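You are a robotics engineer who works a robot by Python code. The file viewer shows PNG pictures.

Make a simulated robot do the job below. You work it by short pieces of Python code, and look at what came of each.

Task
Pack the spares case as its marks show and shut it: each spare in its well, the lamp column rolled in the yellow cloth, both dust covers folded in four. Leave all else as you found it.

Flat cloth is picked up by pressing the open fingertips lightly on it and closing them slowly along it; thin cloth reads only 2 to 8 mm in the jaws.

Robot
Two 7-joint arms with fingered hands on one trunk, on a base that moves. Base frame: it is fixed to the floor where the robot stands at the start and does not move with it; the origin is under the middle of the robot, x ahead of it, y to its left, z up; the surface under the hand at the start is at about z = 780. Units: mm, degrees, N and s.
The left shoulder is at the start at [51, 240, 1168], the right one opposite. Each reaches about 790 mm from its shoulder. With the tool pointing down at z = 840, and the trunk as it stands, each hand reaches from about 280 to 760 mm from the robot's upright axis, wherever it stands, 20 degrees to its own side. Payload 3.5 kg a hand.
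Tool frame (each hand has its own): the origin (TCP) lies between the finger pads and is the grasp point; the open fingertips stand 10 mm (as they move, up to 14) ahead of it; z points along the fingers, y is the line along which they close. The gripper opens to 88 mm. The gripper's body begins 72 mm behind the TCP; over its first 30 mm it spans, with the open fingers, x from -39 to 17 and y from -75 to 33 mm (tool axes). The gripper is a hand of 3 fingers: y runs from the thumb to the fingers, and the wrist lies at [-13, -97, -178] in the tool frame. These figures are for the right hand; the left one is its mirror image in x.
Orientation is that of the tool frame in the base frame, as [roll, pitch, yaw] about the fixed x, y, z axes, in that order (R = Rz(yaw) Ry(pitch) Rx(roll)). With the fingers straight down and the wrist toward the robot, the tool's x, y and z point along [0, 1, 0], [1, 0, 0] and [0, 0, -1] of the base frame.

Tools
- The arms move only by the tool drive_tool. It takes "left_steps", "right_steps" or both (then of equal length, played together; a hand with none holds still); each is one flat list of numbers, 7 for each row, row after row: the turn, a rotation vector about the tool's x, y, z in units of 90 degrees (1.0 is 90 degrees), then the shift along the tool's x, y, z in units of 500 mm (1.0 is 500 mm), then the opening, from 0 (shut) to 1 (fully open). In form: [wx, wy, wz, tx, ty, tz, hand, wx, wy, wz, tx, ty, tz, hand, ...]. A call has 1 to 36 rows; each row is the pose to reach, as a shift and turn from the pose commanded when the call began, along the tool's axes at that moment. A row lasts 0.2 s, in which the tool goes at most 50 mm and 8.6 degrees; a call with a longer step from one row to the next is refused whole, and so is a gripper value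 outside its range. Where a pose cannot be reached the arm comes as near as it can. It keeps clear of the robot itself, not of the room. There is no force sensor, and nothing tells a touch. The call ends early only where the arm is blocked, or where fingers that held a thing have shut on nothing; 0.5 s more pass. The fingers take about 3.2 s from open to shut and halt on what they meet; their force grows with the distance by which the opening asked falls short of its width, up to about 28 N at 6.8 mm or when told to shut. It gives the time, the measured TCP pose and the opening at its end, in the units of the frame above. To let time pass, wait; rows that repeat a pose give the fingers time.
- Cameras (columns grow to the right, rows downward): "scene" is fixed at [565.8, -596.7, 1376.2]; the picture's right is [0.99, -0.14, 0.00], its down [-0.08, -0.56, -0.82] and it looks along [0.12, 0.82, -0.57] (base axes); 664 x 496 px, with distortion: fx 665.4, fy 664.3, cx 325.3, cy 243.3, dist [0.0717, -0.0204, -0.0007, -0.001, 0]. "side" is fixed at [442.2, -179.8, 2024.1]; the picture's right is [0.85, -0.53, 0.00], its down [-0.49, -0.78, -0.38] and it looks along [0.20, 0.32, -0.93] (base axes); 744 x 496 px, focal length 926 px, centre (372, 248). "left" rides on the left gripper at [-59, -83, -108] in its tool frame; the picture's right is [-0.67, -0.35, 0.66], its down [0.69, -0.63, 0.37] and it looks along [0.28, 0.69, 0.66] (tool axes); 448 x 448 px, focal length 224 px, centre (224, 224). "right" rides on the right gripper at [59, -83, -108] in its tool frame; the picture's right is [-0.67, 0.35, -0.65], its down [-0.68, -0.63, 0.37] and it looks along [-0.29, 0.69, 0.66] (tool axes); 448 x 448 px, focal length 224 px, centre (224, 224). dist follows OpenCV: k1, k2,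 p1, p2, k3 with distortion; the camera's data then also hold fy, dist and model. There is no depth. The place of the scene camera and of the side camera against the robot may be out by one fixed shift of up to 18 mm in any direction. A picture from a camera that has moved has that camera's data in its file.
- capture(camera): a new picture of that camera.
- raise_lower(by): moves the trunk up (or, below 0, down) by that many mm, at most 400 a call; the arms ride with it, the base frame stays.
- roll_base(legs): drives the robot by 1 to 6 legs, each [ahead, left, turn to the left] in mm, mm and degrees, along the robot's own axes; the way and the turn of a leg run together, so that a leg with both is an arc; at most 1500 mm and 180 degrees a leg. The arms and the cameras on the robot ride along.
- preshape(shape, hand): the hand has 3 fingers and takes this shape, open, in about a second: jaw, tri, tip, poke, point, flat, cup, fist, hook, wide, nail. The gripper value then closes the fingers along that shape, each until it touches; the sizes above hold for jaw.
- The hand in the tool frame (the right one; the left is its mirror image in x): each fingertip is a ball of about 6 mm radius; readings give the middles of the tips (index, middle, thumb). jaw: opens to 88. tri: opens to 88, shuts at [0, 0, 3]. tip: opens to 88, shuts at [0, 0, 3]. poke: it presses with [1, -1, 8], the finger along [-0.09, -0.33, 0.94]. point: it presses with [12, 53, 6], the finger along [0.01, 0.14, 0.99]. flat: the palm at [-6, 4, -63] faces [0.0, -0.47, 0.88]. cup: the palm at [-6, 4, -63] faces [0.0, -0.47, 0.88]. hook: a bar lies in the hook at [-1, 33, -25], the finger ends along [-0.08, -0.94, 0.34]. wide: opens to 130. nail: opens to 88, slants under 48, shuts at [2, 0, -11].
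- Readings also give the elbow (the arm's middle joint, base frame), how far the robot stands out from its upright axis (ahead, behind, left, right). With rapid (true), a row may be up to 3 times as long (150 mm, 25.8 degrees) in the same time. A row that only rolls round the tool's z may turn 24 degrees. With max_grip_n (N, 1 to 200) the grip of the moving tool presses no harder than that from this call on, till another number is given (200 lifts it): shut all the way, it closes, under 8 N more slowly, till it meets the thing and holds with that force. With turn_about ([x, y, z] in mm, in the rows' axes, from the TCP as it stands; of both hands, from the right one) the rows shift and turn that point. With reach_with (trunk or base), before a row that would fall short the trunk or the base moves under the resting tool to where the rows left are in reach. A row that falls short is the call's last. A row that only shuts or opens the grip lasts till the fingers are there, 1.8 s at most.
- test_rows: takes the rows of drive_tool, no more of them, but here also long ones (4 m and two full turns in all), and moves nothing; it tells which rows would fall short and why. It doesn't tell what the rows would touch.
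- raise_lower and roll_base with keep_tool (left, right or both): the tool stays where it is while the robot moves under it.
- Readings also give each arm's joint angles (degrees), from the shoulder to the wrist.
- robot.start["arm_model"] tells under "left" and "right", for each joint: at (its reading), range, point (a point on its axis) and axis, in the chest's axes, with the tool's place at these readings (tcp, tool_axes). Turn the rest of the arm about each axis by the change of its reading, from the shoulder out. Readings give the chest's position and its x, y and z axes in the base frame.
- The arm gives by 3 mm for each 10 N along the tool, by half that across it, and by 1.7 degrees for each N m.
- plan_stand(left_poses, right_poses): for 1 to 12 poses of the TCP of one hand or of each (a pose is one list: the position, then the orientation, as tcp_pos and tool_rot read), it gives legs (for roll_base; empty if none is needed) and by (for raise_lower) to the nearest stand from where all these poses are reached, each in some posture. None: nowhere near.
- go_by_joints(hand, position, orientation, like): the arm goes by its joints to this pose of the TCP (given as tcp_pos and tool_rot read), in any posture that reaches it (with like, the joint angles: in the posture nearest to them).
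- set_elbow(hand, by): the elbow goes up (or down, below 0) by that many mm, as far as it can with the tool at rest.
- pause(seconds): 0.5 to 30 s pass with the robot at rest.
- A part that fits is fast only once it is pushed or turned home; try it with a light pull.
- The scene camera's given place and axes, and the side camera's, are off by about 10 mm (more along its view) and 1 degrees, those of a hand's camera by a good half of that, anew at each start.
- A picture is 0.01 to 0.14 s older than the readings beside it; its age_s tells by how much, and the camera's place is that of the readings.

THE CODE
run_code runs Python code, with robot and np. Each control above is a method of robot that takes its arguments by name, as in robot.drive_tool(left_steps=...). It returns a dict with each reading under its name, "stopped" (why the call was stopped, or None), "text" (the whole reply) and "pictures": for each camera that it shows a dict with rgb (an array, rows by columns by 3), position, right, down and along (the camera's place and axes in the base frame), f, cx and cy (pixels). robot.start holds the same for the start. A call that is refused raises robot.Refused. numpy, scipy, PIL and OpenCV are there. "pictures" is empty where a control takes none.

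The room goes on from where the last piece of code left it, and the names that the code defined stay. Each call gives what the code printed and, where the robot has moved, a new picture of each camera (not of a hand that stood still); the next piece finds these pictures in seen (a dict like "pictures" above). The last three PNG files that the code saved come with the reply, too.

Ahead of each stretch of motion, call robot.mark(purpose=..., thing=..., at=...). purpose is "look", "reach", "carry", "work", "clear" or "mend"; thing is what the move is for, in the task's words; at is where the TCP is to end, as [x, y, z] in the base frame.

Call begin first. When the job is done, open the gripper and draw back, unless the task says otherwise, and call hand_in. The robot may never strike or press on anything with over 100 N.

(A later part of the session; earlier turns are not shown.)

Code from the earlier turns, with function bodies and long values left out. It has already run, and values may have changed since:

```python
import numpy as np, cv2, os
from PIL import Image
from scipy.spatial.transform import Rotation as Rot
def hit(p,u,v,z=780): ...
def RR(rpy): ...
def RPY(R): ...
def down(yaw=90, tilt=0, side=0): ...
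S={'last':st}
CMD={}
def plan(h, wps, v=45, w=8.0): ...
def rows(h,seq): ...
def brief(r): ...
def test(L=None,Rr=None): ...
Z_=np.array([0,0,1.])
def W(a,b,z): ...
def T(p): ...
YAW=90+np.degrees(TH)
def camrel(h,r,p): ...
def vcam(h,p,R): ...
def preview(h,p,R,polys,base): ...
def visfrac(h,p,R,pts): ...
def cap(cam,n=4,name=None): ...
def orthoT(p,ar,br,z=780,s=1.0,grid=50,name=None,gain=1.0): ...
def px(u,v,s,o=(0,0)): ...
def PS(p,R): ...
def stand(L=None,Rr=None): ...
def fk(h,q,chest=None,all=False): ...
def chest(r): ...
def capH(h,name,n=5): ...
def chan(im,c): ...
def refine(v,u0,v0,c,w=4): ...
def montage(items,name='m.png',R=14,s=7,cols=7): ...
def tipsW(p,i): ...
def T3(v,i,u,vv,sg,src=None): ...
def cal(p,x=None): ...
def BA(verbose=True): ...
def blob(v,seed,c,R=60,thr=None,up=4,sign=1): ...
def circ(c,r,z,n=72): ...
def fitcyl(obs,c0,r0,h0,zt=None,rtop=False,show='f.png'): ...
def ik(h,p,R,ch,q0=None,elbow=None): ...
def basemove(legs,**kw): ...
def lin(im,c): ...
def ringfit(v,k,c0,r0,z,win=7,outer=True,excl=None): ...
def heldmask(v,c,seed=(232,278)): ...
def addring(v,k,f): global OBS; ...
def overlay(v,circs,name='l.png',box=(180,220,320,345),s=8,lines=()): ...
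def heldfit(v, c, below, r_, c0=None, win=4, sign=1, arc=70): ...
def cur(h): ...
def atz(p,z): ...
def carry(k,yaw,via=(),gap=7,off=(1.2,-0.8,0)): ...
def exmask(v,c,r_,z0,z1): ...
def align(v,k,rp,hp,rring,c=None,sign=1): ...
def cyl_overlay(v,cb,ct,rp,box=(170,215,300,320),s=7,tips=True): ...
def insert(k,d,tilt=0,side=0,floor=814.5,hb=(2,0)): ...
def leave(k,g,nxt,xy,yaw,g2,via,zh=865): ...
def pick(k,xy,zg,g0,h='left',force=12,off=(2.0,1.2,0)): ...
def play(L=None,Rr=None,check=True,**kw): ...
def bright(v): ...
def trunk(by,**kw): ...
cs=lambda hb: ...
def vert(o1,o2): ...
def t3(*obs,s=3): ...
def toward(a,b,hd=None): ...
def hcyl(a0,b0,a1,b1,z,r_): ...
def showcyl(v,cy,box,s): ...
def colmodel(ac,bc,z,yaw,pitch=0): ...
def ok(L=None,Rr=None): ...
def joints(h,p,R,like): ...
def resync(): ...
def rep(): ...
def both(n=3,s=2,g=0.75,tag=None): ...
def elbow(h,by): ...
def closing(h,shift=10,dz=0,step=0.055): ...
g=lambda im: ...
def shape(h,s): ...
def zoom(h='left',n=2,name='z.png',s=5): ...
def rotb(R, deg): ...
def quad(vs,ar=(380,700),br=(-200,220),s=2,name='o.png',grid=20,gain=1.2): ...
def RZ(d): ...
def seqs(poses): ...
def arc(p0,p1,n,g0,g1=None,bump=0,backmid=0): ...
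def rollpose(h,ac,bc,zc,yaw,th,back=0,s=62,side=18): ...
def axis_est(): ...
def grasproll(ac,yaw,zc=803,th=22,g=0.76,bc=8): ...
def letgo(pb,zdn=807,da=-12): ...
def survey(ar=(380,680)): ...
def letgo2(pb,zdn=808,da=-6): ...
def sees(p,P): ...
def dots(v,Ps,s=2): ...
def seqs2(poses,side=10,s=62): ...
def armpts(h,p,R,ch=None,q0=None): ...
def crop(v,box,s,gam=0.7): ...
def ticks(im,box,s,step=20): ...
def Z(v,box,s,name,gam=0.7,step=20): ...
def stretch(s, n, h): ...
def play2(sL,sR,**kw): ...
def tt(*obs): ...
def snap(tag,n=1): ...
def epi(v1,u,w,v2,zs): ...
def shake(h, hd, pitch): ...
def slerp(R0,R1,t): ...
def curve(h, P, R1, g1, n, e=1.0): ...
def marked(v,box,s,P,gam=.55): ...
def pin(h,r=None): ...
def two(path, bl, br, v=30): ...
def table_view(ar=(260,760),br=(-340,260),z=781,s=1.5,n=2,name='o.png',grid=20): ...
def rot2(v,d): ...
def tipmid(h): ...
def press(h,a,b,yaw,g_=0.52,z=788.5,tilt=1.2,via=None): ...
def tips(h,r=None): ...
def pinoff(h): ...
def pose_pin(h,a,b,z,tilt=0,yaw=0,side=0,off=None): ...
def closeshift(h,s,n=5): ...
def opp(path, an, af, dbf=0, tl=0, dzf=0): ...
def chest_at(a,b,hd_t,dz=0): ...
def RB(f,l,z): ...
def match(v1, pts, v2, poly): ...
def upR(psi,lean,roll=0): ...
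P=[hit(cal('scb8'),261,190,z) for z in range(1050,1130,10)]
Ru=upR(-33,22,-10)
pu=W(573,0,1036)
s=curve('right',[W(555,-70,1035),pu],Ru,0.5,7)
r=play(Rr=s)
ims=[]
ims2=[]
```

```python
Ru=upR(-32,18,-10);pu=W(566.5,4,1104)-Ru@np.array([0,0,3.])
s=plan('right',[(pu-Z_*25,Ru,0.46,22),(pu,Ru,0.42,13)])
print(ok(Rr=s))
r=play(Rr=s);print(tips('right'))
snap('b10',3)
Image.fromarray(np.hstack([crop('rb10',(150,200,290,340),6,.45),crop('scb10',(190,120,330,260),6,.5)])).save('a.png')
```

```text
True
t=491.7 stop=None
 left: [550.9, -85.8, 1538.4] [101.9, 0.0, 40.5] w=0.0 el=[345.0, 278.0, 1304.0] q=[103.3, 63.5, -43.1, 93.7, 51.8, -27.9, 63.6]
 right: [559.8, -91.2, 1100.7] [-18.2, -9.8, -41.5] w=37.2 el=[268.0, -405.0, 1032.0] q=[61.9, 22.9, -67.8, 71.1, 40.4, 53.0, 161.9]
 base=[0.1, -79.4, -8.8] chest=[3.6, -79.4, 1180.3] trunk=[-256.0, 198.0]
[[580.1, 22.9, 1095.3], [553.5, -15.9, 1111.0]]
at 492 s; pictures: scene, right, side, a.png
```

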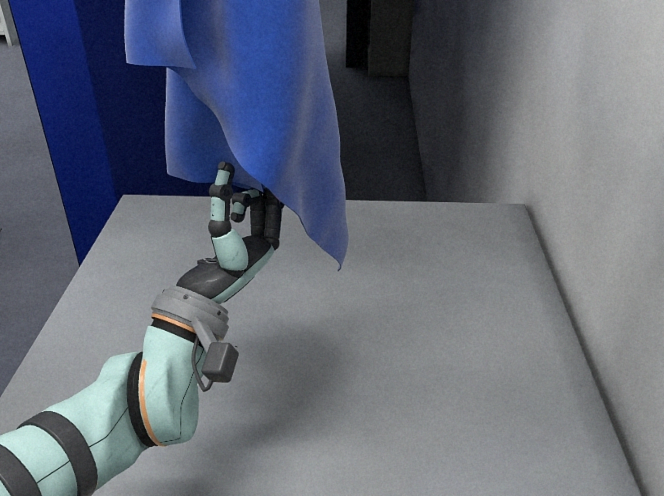

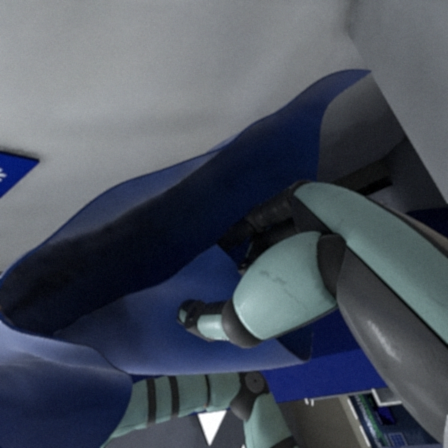

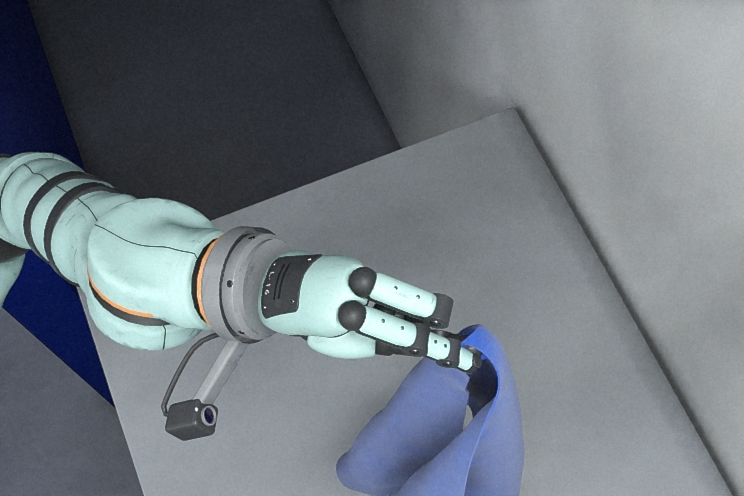

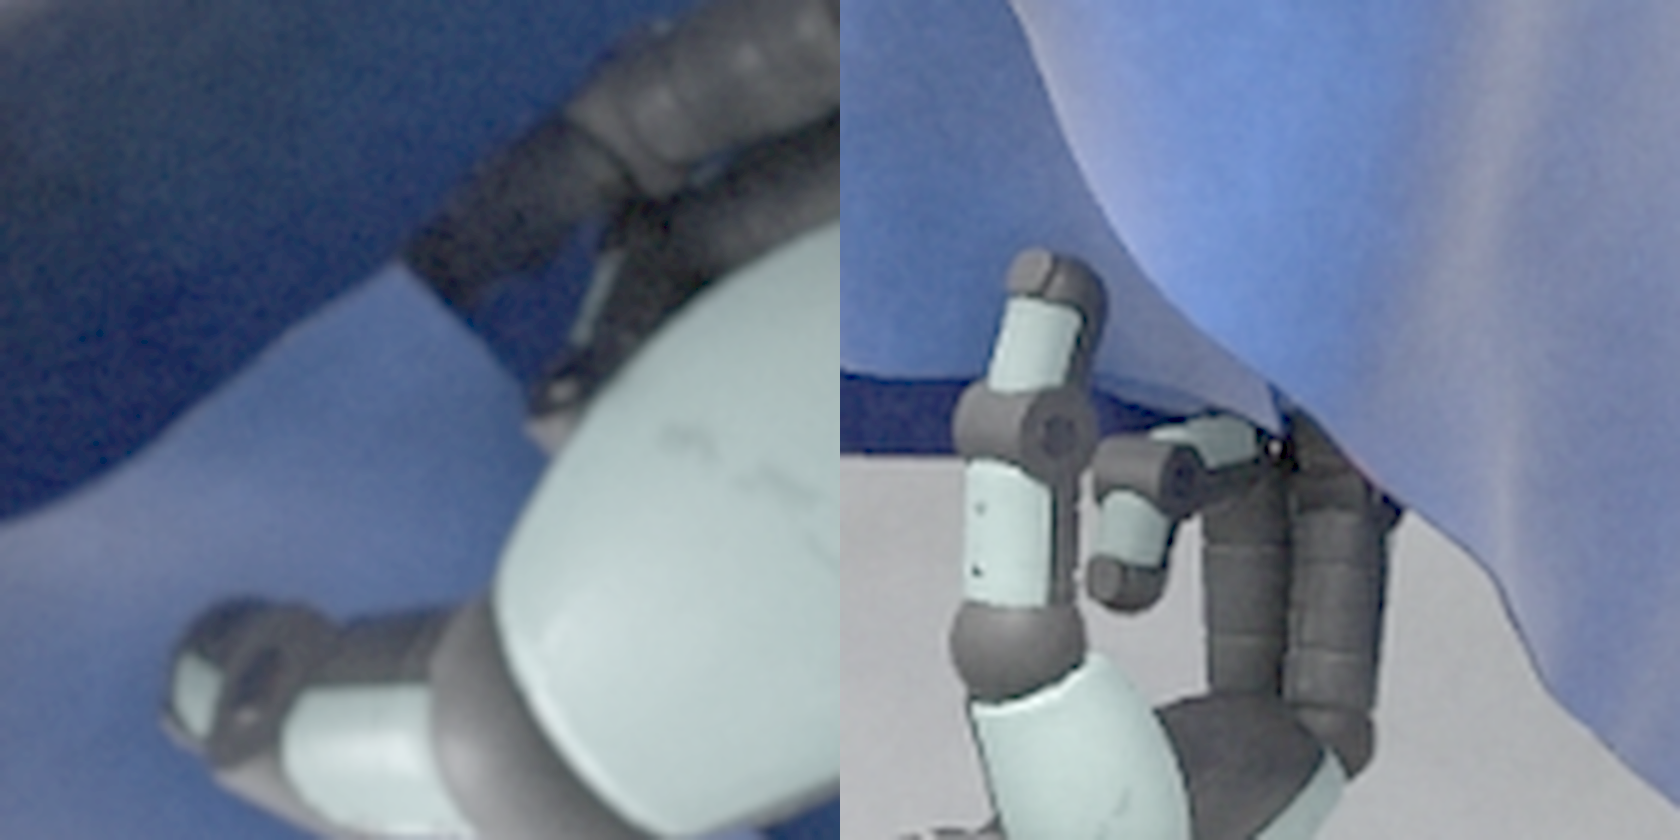

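```python
X=tt(('scb10',263,192),('rb10',216,243.5))
print(Ru.T@(W(*X)-pin('right')))
snap('b11',1)
Image.fromarray(np.hstack([crop('rb11',(150,200,290,340),6,.45),crop('scb11',(190,120,330,260),6,.5)])).save('a.png')
```

```text
[ 581.8   -5.9 1083.9] [[-0.4, -0.1], [-0.1, -0.6]]
[ 14.13   6.76 -20.95]
at 492 s; pictures: a.png
```

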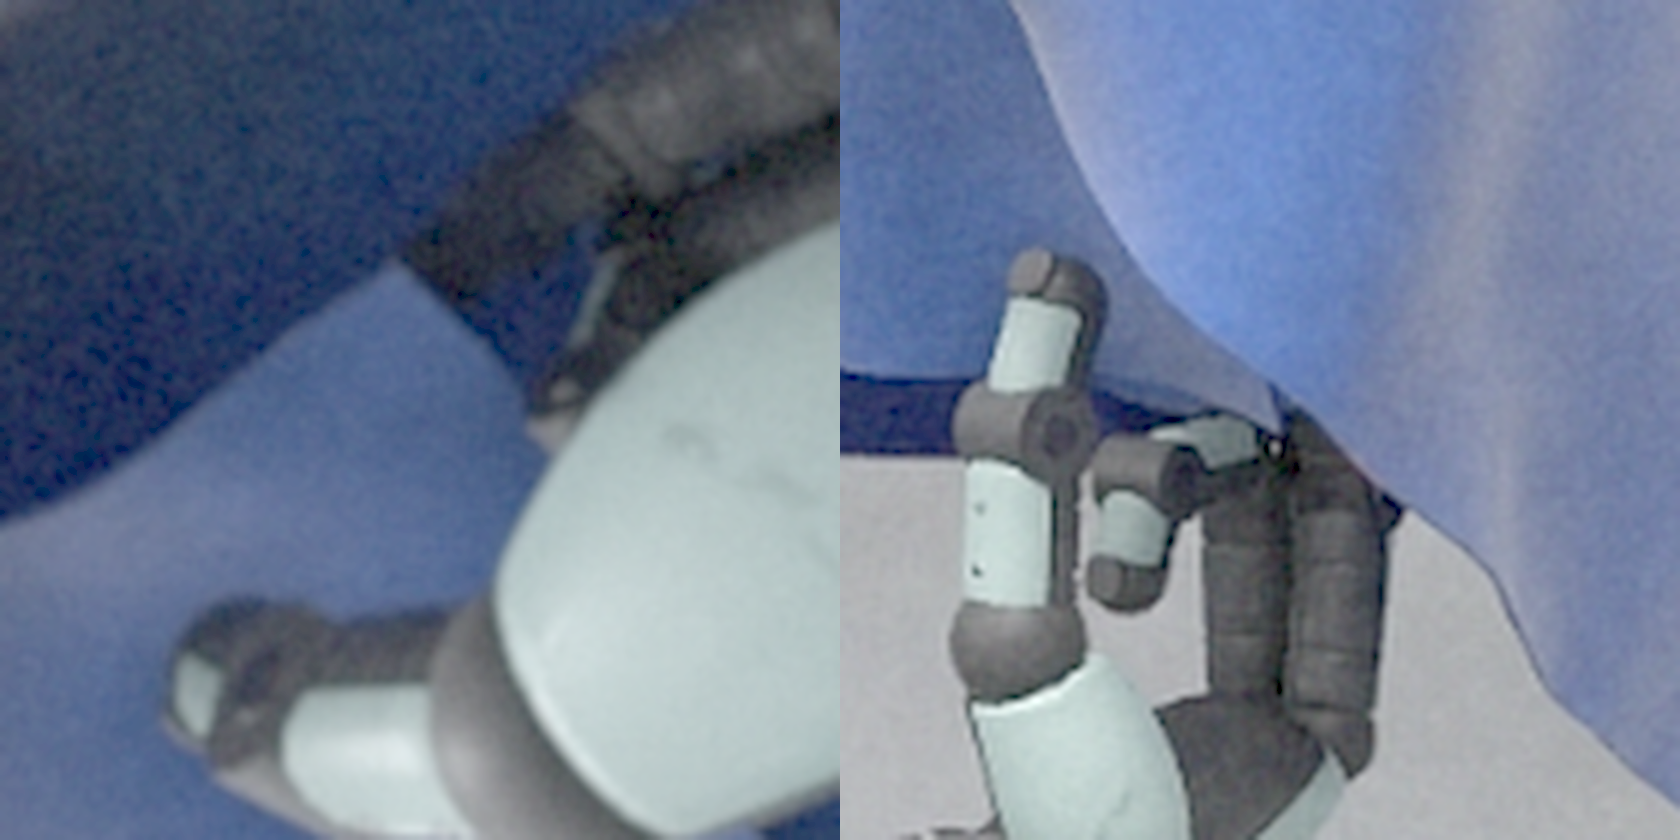

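```python
r=play(Rr=plan('right',[(pu-Ru[:,0]*2.5,None,0)]),max_grip_n=15);print(tips('right'))
snap('b12',2)
Image.fromarray(np.hstack([crop('rb12',(150,200,290,340),6,.45),crop('scb12',(190,120,330,260),6,.5)])).save('a.png')
```

```text
t=492.4 stop=None
 left: [550.9, -85.6, 1538.5] [101.9, 0.0, 40.5] w=0.0 el=[345.0, 278.0, 1304.0] q=[103.3, 63.5, -43.1, 93.7, 51.8, -27.9, 63.6]
 right: [557.5, -88.9, 1100.9] [-18.1, -9.9, -41.5] w=27.4 el=[267.0, -404.0, 1030.0] q=[61.6, 22.8, -67.6, 71.6, 40.6, 52.6, 161.4]
 base=[0.1, -79.4, -8.8] chest=[3.6, -79.3, 1180.3] trunk=[-256.0, 198.0]
[[575.1, 19.4, 1097.6], [554.1, -10.1, 1110.0]]
at 493 s; pictures: scene, right, side, a.png
```

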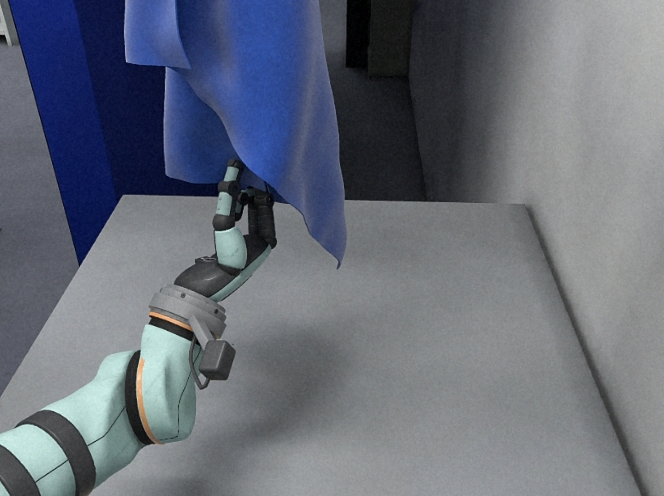

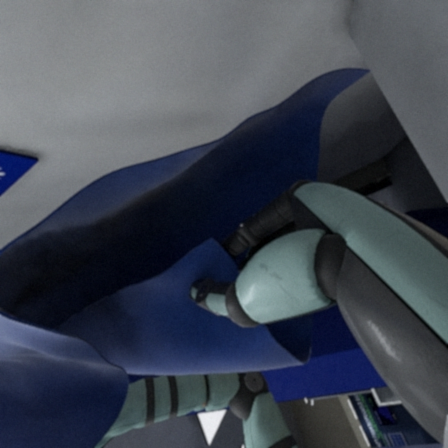

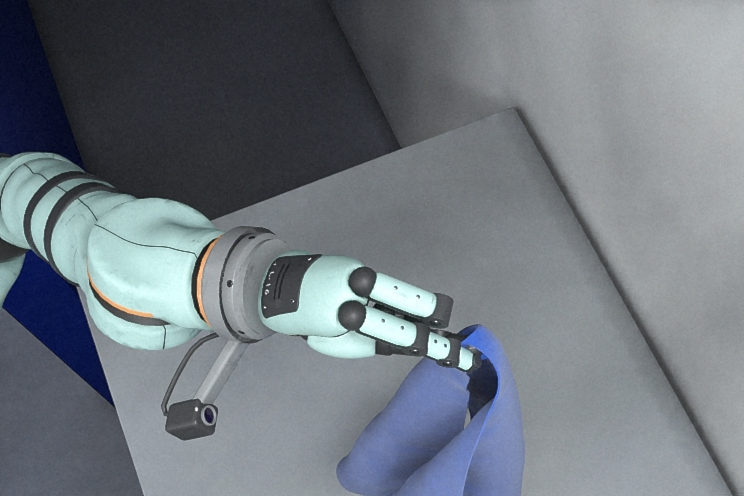

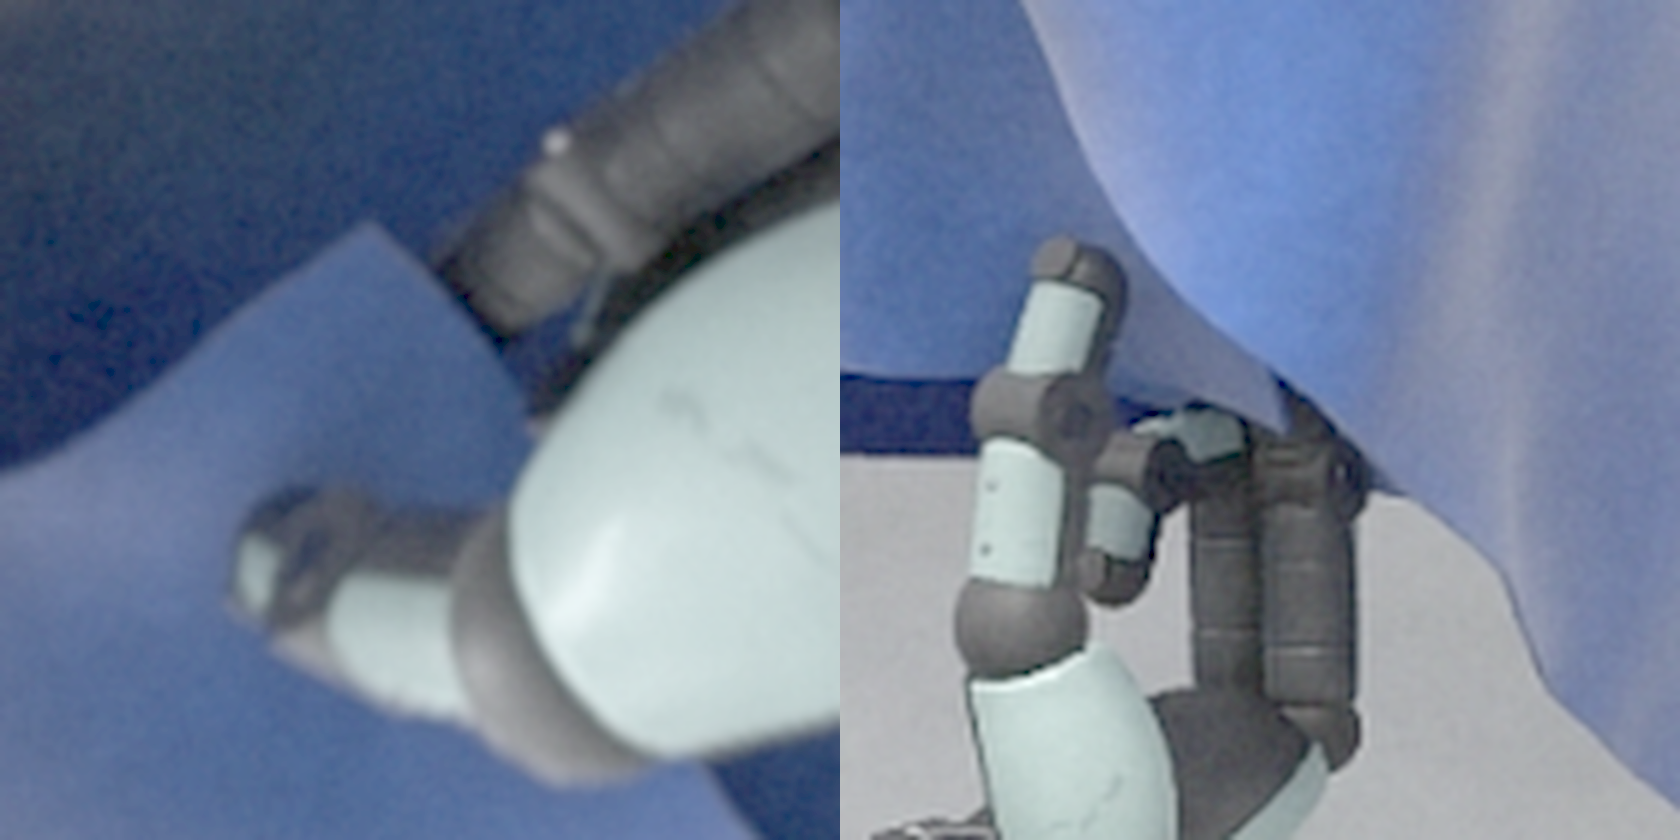

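```python
r=play(Rr=plan('right',[(None,None,0)]),max_grip_n=15);print(tips('right'))
snap('b12',2)
Image.fromarray(np.hstack([crop('rb12',(150,200,290,340),6,.45),crop('scb12',(190,120,330,260),6,.5)])).save('a.png')
print(np.linalg.norm(pin('left')-pin('right')))
```

```text
t=495.0 stop=None
 left: [551.0, -85.7, 1538.4] [102.0, 0.0, 40.5] w=0.0 el=[345.0, 278.0, 1304.0] q=[103.3, 63.5, -43.1, 93.7, 51.8, -27.9, 63.6]
 right: [557.6, -89.0, 1100.8] [-18.1, -9.9, -41.5] w=0.0 el=[267.0, -404.0, 1030.0] q=[61.6, 22.8, -67.6, 71.6, 40.6, 52.6, 161.4]
 base=[0.1, -79.4, -8.8] chest=[3.7, -79.4, 1180.3] trunk=[-256.0, 198.0]
[[568.3, 8.9, 1103.8], [561.6, -0.2, 1106.2]]
429.91628175372813
at 496 s; pictures: scene, right, side, a.png
```

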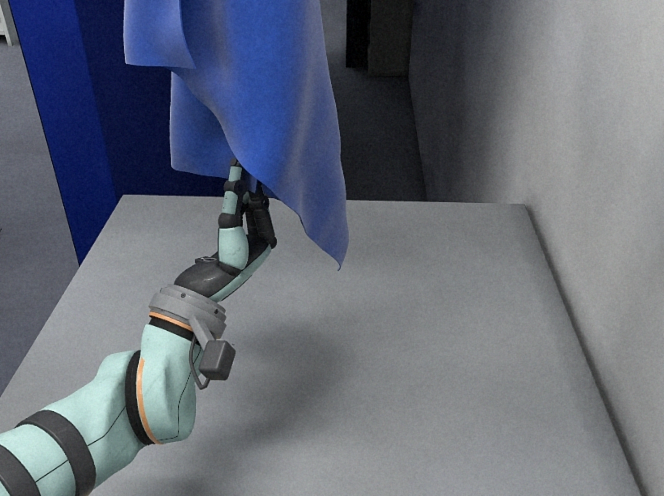

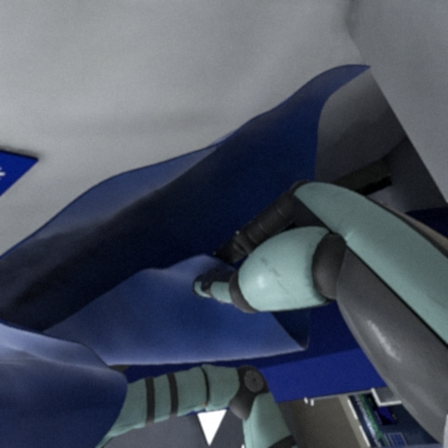

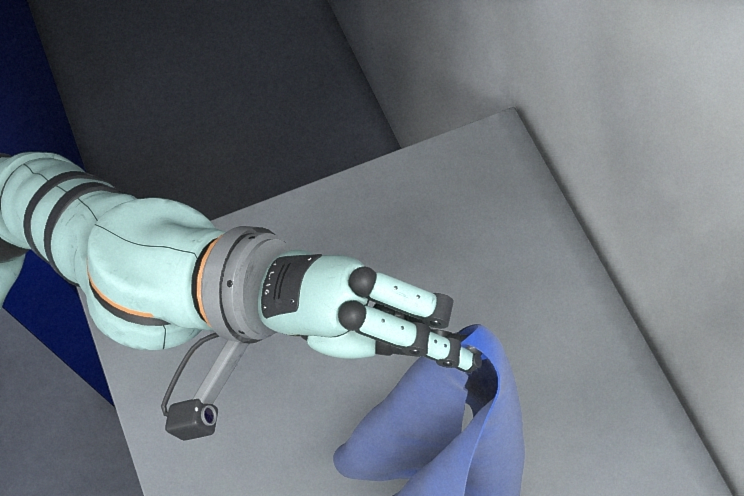

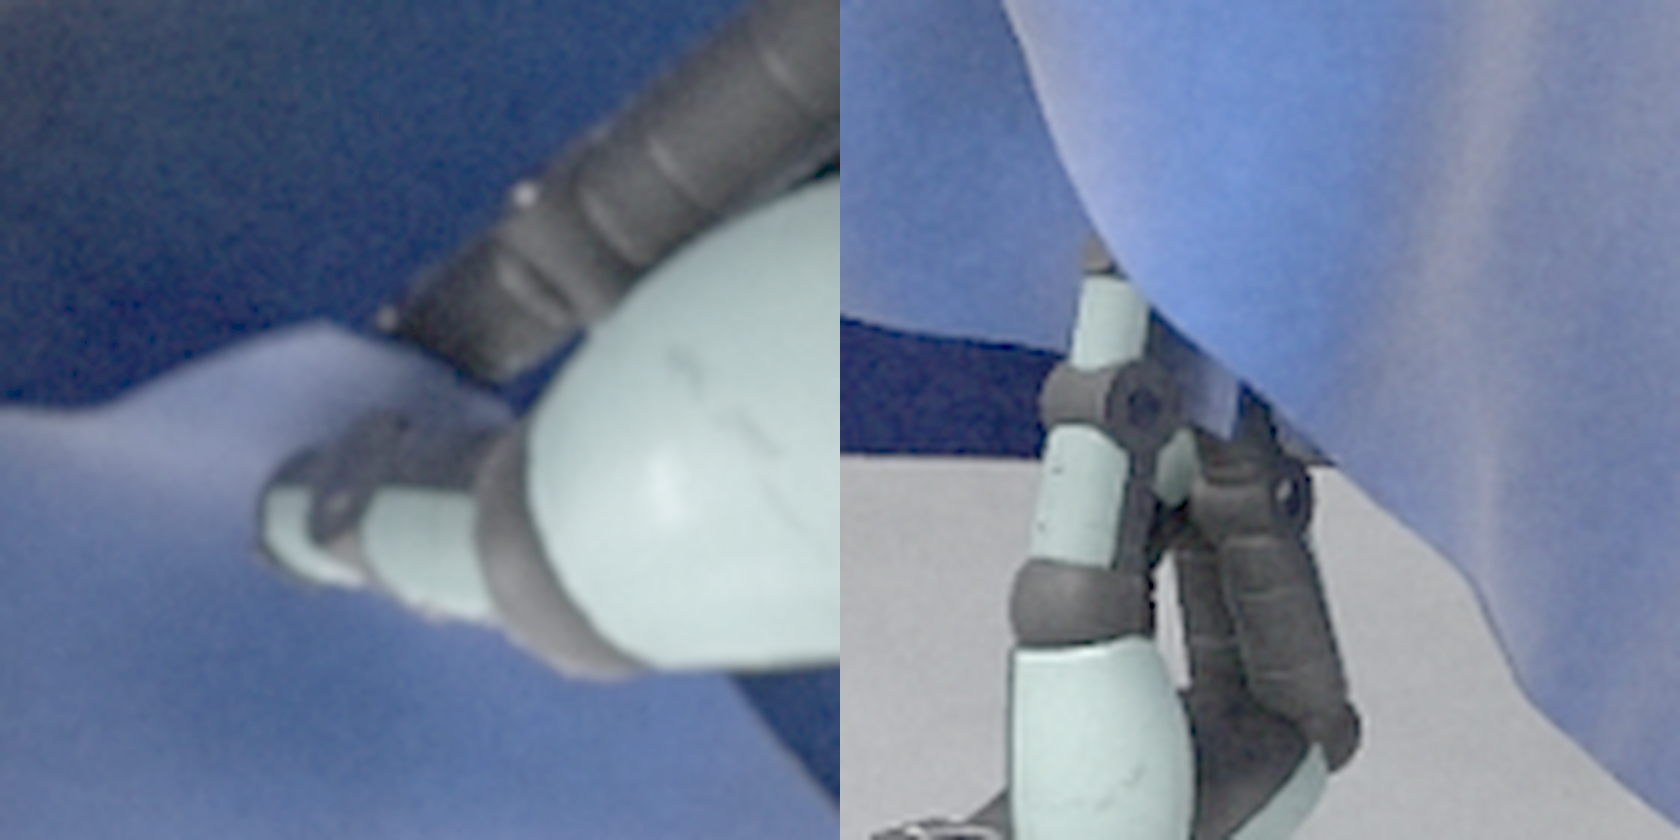

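```python
from scipy.interpolate import CubicSpline
from scipy.spatial.transform import RotationSpline
def spl(h,keys,ts,n,g=0):
    # smooth path of the pinch point through keys [(a,b,z,R)] at row numbers ts
    off=pinoff(h);p0,R0,_=CMD[h];P=[p0+R0@off]+[W(*k[:3]) for k in keys];Rs=[R0]+[k[3] for k in keys];tt_=[0]+list(ts)
    cs=CubicSpline(tt_,np.array(P),bc_type='natural');out=[]
    for i in range(1,n+1):
        j=min(np.searchsorted(tt_,i-1e-9)-1,len(ts)-1);f=(i-tt_[j])/(tt_[j+1]-tt_[j]);R=slerp(Rs[j],Rs[j+1],f)
        out.append((cs(i)-R@off,R,g))
    return out
def lim(s,h):
    ss=[CMD[h]]+list(s);return round(max(np.linalg.norm(a[0]-b[0]) for a,b in zip(ss,ss[1:])),1),round(max(np.degrees(Rot.from_matrix(a[1].T@b[1]).magnitude()) for a,b in zip(ss,ss[1:])),1)
def dist(sL,sR): return [round(float(np.linalg.norm(a[0]+a[1]@pinoff('left')-b[0]-b[1]@pinoff('right')))) for a,b in zip(sL,sR)]
def elb(h,s,k=4):
    q=None
    for i,x in enumerate(s):
        q,e,pts=ik(h,x[0],x[1],chest(S['last']),q)
        if i%k==k-1 or i==len(s)-1:print(h,i,q.round(),round(e,1),T(pts[3]).round(),T(pts[5]).round())
D=lambda yw,tl,sd=0:down(YAW+yw,tl,sd)
Rm=shake('right',55,-12)
kR=[(485,-50,1150,slerp(Ru,Rm,0.7)),(520,-130,1190,shake('right',55,5)),(610,-215,1215,slerp(shake('right',55,5),D(40,50),0.55)),(690,-245,1215,D(40,50))]
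kL=[(610,45,1500,D(-12,76)),(640,100,1440,D(-3,72)),(675,150,1320,D(0,62)),(700,165,1215,D(0,50))]
ts=[9,15,21,26]
sL=spl('left',kL,ts,26);sR=spl('right',kR,ts,26)
print(lim(sL,'left'),lim(sR,'right'),dist(sL,sR),ok(sL,sR));elb('right',sR);elb('left',sL,8)
```

```text
(np.float64(23.7), np.float64(3.1)) (np.float64(22.1), np.float64(8.3)) [424, 418, 412, 407, 402, 398, 393, 389, 384, 379, 374, 369, 365, 362, 360, 360, 362, 366, 372, 379, 385, 391, 396, 401, 405, 410] True
right 3 [ 36.  17. -36. 102.  49.  -1. 132.] 0.0 [ 238. -369.  935.] [ 416. -159. 1018.]
right 7 [ 21.   1. -23. 122.  24. -38. 132.] 0.0 [ 163. -301.  893.] [ 348. -174. 1073.]
right 11 [ 28.   1. -18. 133.  21. -70. 130.] 0.0 [ 195. -302.  905.] [ 326. -203. 1141.]
right 15 [ 40.  13.  -9. 132.  33. -86. 120.] 0.0 [ 259. -353.  948.] [ 353. -246. 1197.]
right 19 [ 46.  38.  -7. 116.  51. -59.  82.] 0.0 [ 279. -466. 1020.] [ 429. -328. 1222.]
right 23 [ 57.  50. -17.  94.  78. -40.  27.] 0.0 [ 298. -498. 1095.] [ 508. -374. 1246.]
right 25 [ 63.  48. -17.  82.  92. -45.  -4.] 0.0 [ 318. -479. 1110.] [ 545. -385. 1258.]
left 7 [100.  57. -41.  96.  34. -58.  79.] 0.0 [ 320.  308. 1286.] [ 419.  100. 1458.]
left 15 [ 91.  60. -42.  99.  30. -66.  84.] 0.0 [ 311.  336. 1249.] [ 447.  130. 1395.]
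left 23 [ 77.  63. -47.  98.  30. -61.  85.] 0.0 [ 295.  364. 1196.] [ 491.  172. 1283.]
left 25 [ 75.  62. -49.  96.  32. -59.  84.] 0.0 [ 296.  362. 1186.] [ 503.  176. 1258.]
at 496 s; pictures: scene, side
```

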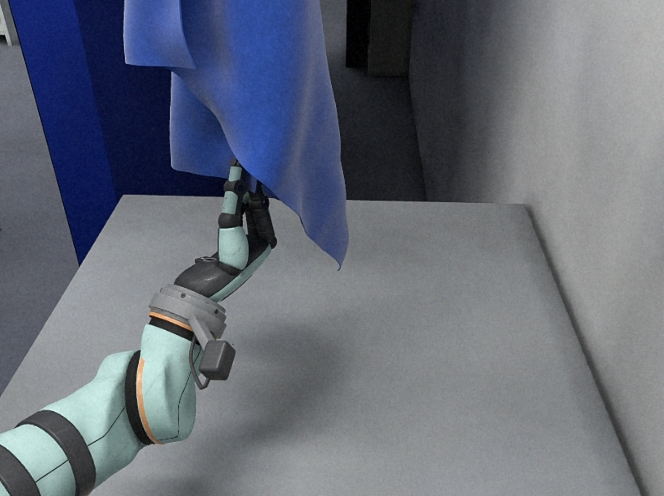

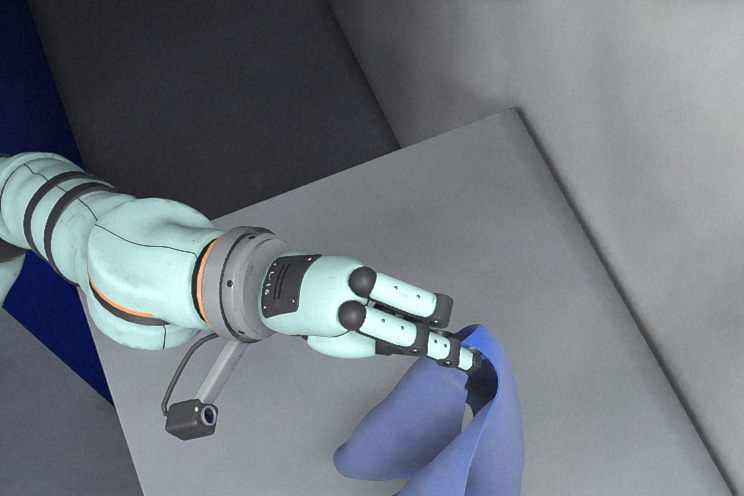

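```python
kR=[(490,-45,1160,slerp(Ru,Rm,0.7)),(520,-130,1210,shake('right',55,5)),(610,-215,1232,slerp(shake('right',55,5),D(40,50),0.55)),(690,-245,1220,D(40,50))]
kL=[(612,50,1515,D(-12,76)),(645,110,1465,D(-3,72)),(680,155,1345,D(0,62)),(700,167,1220,D(0,50))]
sL=spl('left',kL,ts,26);sR=spl('right',kR,ts,26)
print(lim(sL,'left'),lim(sR,'right'),dist(sL,sR),ok(sL,sR))
robot.mark(purpose='work',thing='blue dust cover',at=W(690,-245,1220).tolist())
r=play(L=sL[:14],Rr=sR[:14]);print(T(np.array(r['right_elbow'])))
```

```text
(np.float64(25.9), np.float64(3.1)) (np.float64(22.0), np.float64(8.3)) [425, 419, 414, 409, 405, 401, 396, 392, 387, 383, 379, 376, 373, 372, 372, 373, 375, 379, 383, 388, 393, 397, 401, 404, 408, 412] True
t=499.7 stop=None
 left: [646.4, -7.0, 1480.4] [107.2, 0.1, 76.0] w=0.0 el=[360.0, 268.0, 1275.0] q=[97.1, 59.5, -41.4, 94.3, 33.6, -63.5, 78.9]
 right: [482.6, -199.7, 1201.1] [-93.0, -86.3, -38.3] w=0.0 el=[201.0, -389.0, 951.0] q=[40.9, 13.5, -16.5, 134.8, 29.2, -90.0, 141.4]
 base=[0.1, -79.4, -8.8] chest=[3.3, -79.6, 1180.2] trunk=[-256.0, 198.0]
[ 262.45 -350.49  951.  ]
at 500 s; pictures: scene, right, left, side
```

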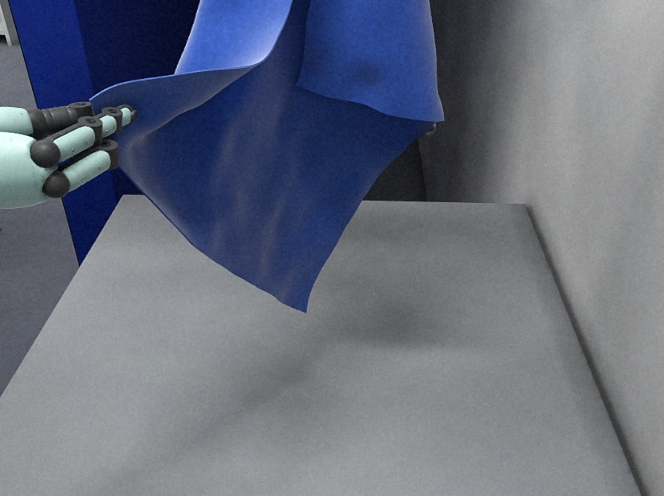

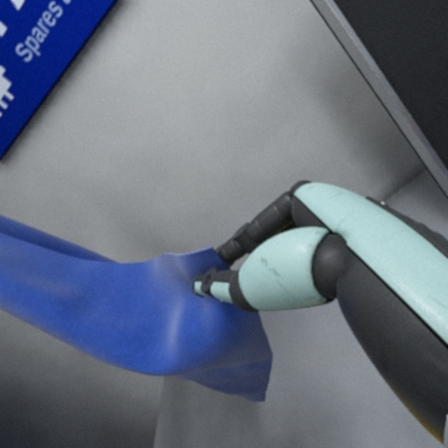

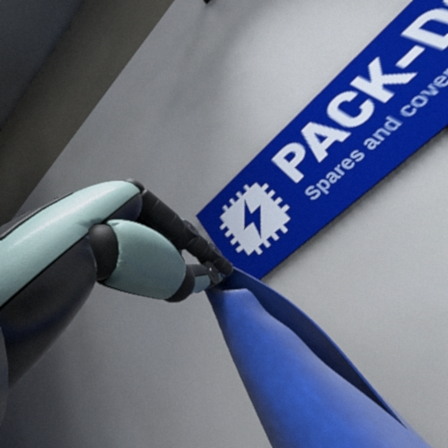

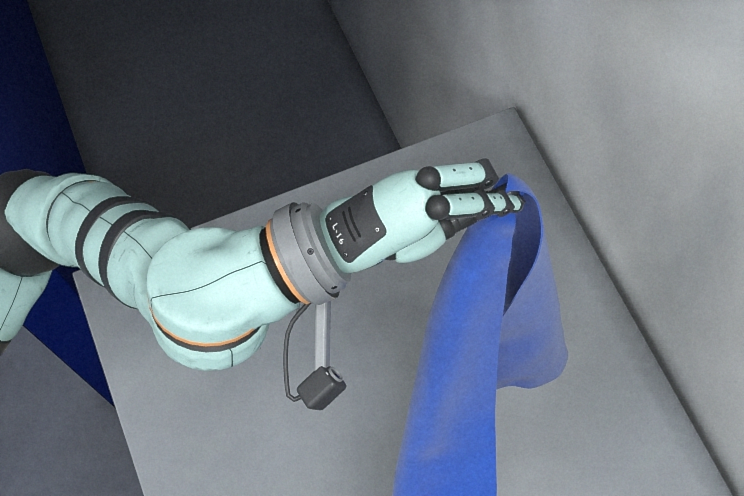

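```python
r=play(L=sL[14:],Rr=sR[14:]);print(T(np.array(r['right_elbow'])),T(np.array(r['left_elbow'])),tips('left'),tips('right'))
snap('b13',1)
```

```text
t=505.1 stop=None
 left: [719.4, 49.1, 1222.2] [129.9, -0.1, 80.4] w=0.0 el=[347.0, 312.0, 1192.0] q=[75.5, 63.5, -48.7, 96.3, 32.6, -58.8, 83.8]
 right: [639.1, -357.6, 1223.3] [129.8, -0.2, 120.6] w=0.0 el=[217.0, -551.0, 1158.0] q=[68.6, 58.0, -33.9, 82.9, 100.4, -31.0, -5.6]
 base=[0.1, -79.4, -8.8] chest=[3.4, -80.2, 1181.8] trunk=[-256.0, 198.0]
[ 304.97 -507.63 1158.  ] [ 290.75  364.99 1192.  ] [[699.7, 164.8, 1219.6], [701.0, 172.2, 1220.4]] [[693.5, -242.1, 1224.0], [687.6, -247.8, 1215.9]]
at 506 s; pictures: scene, right, left, side
```

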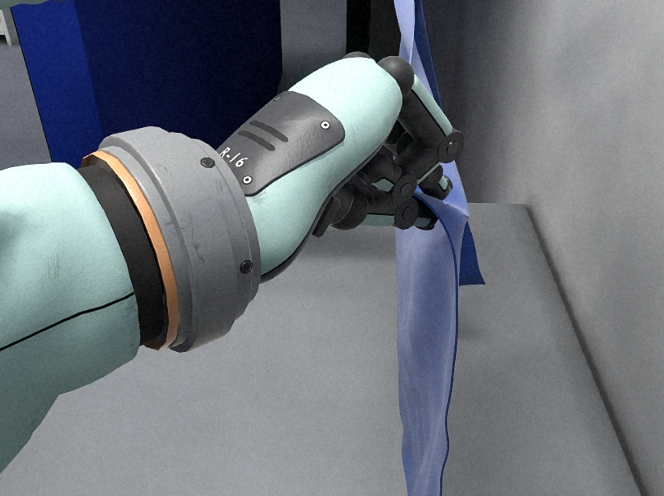

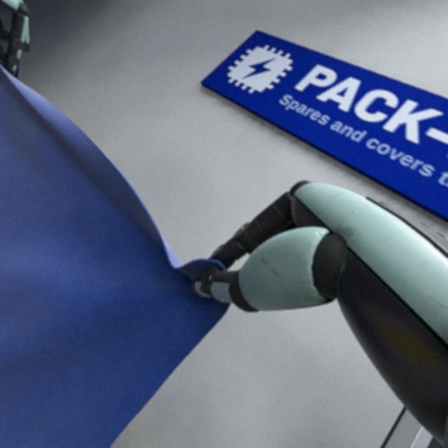

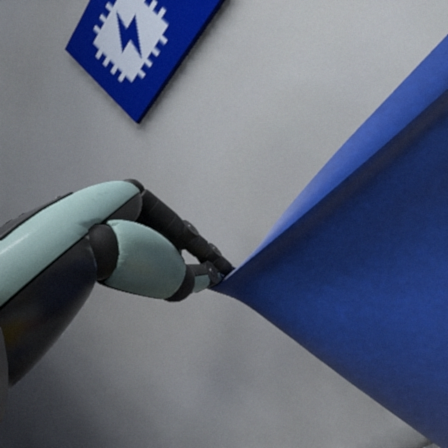

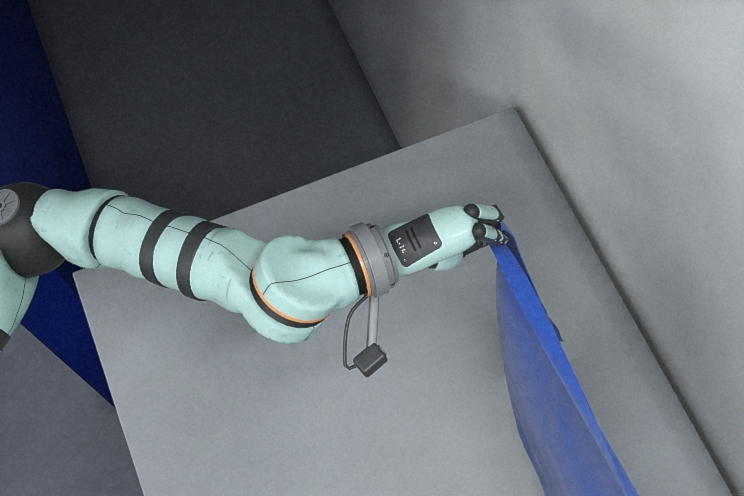

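```python
pth=[(755,1175,50),(718,1120,45),(650,1088,38),(490,940,10),(385,842,-4),(345,810,-6)]
yr=[38,40,42,48,50,50];yl=[0,0,-3,-8,-10,-10]
kL=[(a,165,z,D(y,t)) for (a,z,t),y in zip(pth,yl)];kR=[(a,-246,z,D(y,t)) for (a,z,t),y in zip(pth,yr)]
ts=[4,7,10,18,23,26]
sL=spl('left',kL,ts,26);sR=spl('right',kR,ts,26)
print(lim(sL,'left'),lim(sR,'right'),dist(sL,sR),ok(sL,sR));elb('right',sR);elb('left',sL,8)
print([T(x[0]).round()[[0,2]].tolist() for x in sR])
```

```text
(np.float64(31.4), np.float64(3.6)) (np.float64(31.2), np.float64(3.6)) [412, 411, 411, 411, 411, 411, 411, 411, 411, 411, 411, 411, 411, 411, 411, 411, 411, 411, 411, 411, 411, 411, 411, 411, 411, 411] True
right 3 [ 70.  44. -30.  62. 108. -34. -27.] 0.0 [ 340. -451. 1132.] [ 605. -380. 1218.]
right 7 [ 61.  53. -35.  80. 101. -32. -15.] 0.0 [ 303. -499. 1112.] [ 558. -383. 1176.]
right 11 [ 55.  65. -40. 100.  91. -36.   7.] 0.0 [ 261. -546. 1127.] [ 489. -377. 1168.]
right 15 [ 51.  70. -45. 112.  85. -44.  18.] 0.0 [ 238. -563. 1127.] [ 441. -360. 1130.]
right 19 [ 43.  69. -52. 123.  74. -52.  30.] 0.0 [ 218. -569. 1105.] [ 384. -337. 1070.]
right 23 [ 36.  66. -57. 129.  63. -60.  39.] 0.0 [ 200. -568. 1072.] [ 328. -317. 1018.]
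right 25 [ 32.  65. -58. 130.  58. -62.  41.] 0.0 [ 187. -568. 1060.] [ 306. -313. 1001.]
left 7 [ 66.  60. -51.  96.  27. -56.  87.] 0.0 [ 288.  365. 1147.] [ 506.  180. 1175.]
left 15 [ 56.  76. -57. 124.  49. -66.  89.] 0.0 [ 220.  421. 1162.] [ 390.  193. 1127.]
left 23 [ 40.  76. -68. 134.  44. -70.  93.] 0.0 [ 179.  433. 1117.] [ 293.  190. 1015.]
left 25 [ 36.  75. -69. 135.  40. -70.  95.] 0.0 [ 169.  434. 1106.] [273. 189. 997.]
[[712.0, 1215.0], [733.0, 1205.0], [748.0, 1193.0], [754.0, 1178.0], [749.0, 1160.0], [736.0, 1141.0], [717.0, 1124.0], [695.0, 1111.0], [672.0, 1101.0], [649.0, 1092.0], [628.0, 1080.0], [608.0, 1065.0], [588.0, 1048.0], [569.0, 1030.0], [550.0, 1010.0], [531.0, 988.0], [512.0, 966.0], [491.0, 944.0], [469.0, 922.0], [447.0, 900.0], [425.0, 880.0], [405.0, 862.0], [387.0, 846.0], [371.0, 833.0], [359.0, 823.0], [347.0, 814.0]]
at 508 s; pictures: scene, side
```

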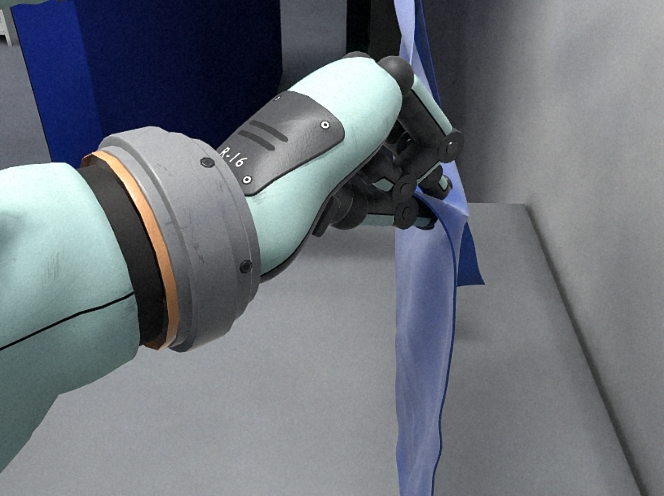

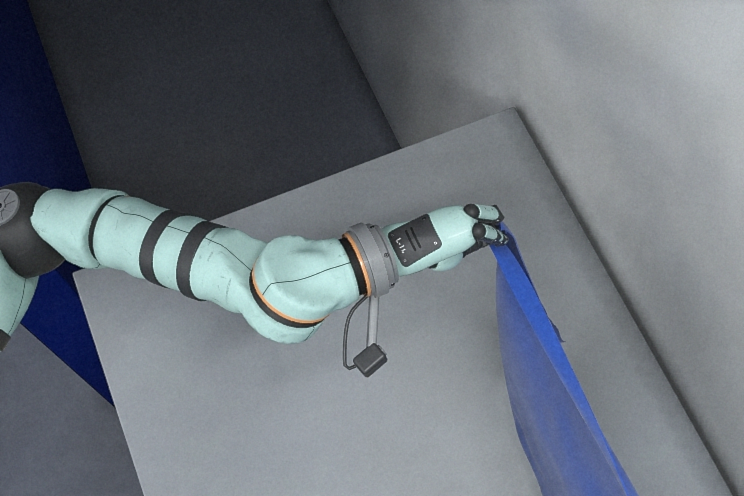

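```python
robot.mark(purpose='work',thing='blue dust cover',at=W(345,-246,810).tolist())
r=play(L=sL,Rr=sR);print(T(np.array(r['right_elbow'])),T(np.array(r['left_elbow'])),tips('left'),tips('right'))
table_view((260,780),(-340,260))
```

```text
t=513.4 stop=None
 left: [368.2, 105.1, 809.2] [-174.0, 0.1, 70.6] w=0.0 el=[235.0, 402.0, 1105.0] q=[35.7, 75.7, -68.8, 135.2, 39.8, -70.4, 95.0]
 right: [300.7, -298.4, 814.2] [-174.0, 0.1, 130.1] w=0.0 el=[95.0, -593.0, 1067.0] q=[34.5, 66.6, -60.7, 131.3, 56.5, -61.1, 43.9]
 base=[0.1, -79.4, -8.8] chest=[1.7, -79.6, 1180.1] trunk=[-256.0, 198.0]
[ 191.57 -569.19 1067.  ] [ 165.43  435.27 1105.  ] [[336.6, 161.3, 811.0], [348.5, 168.8, 810.4]] [[347.6, -240.7, 809.2], [342.2, -251.2, 811.6]]
at 513 s; pictures: scene, right, left, side, o.png
```

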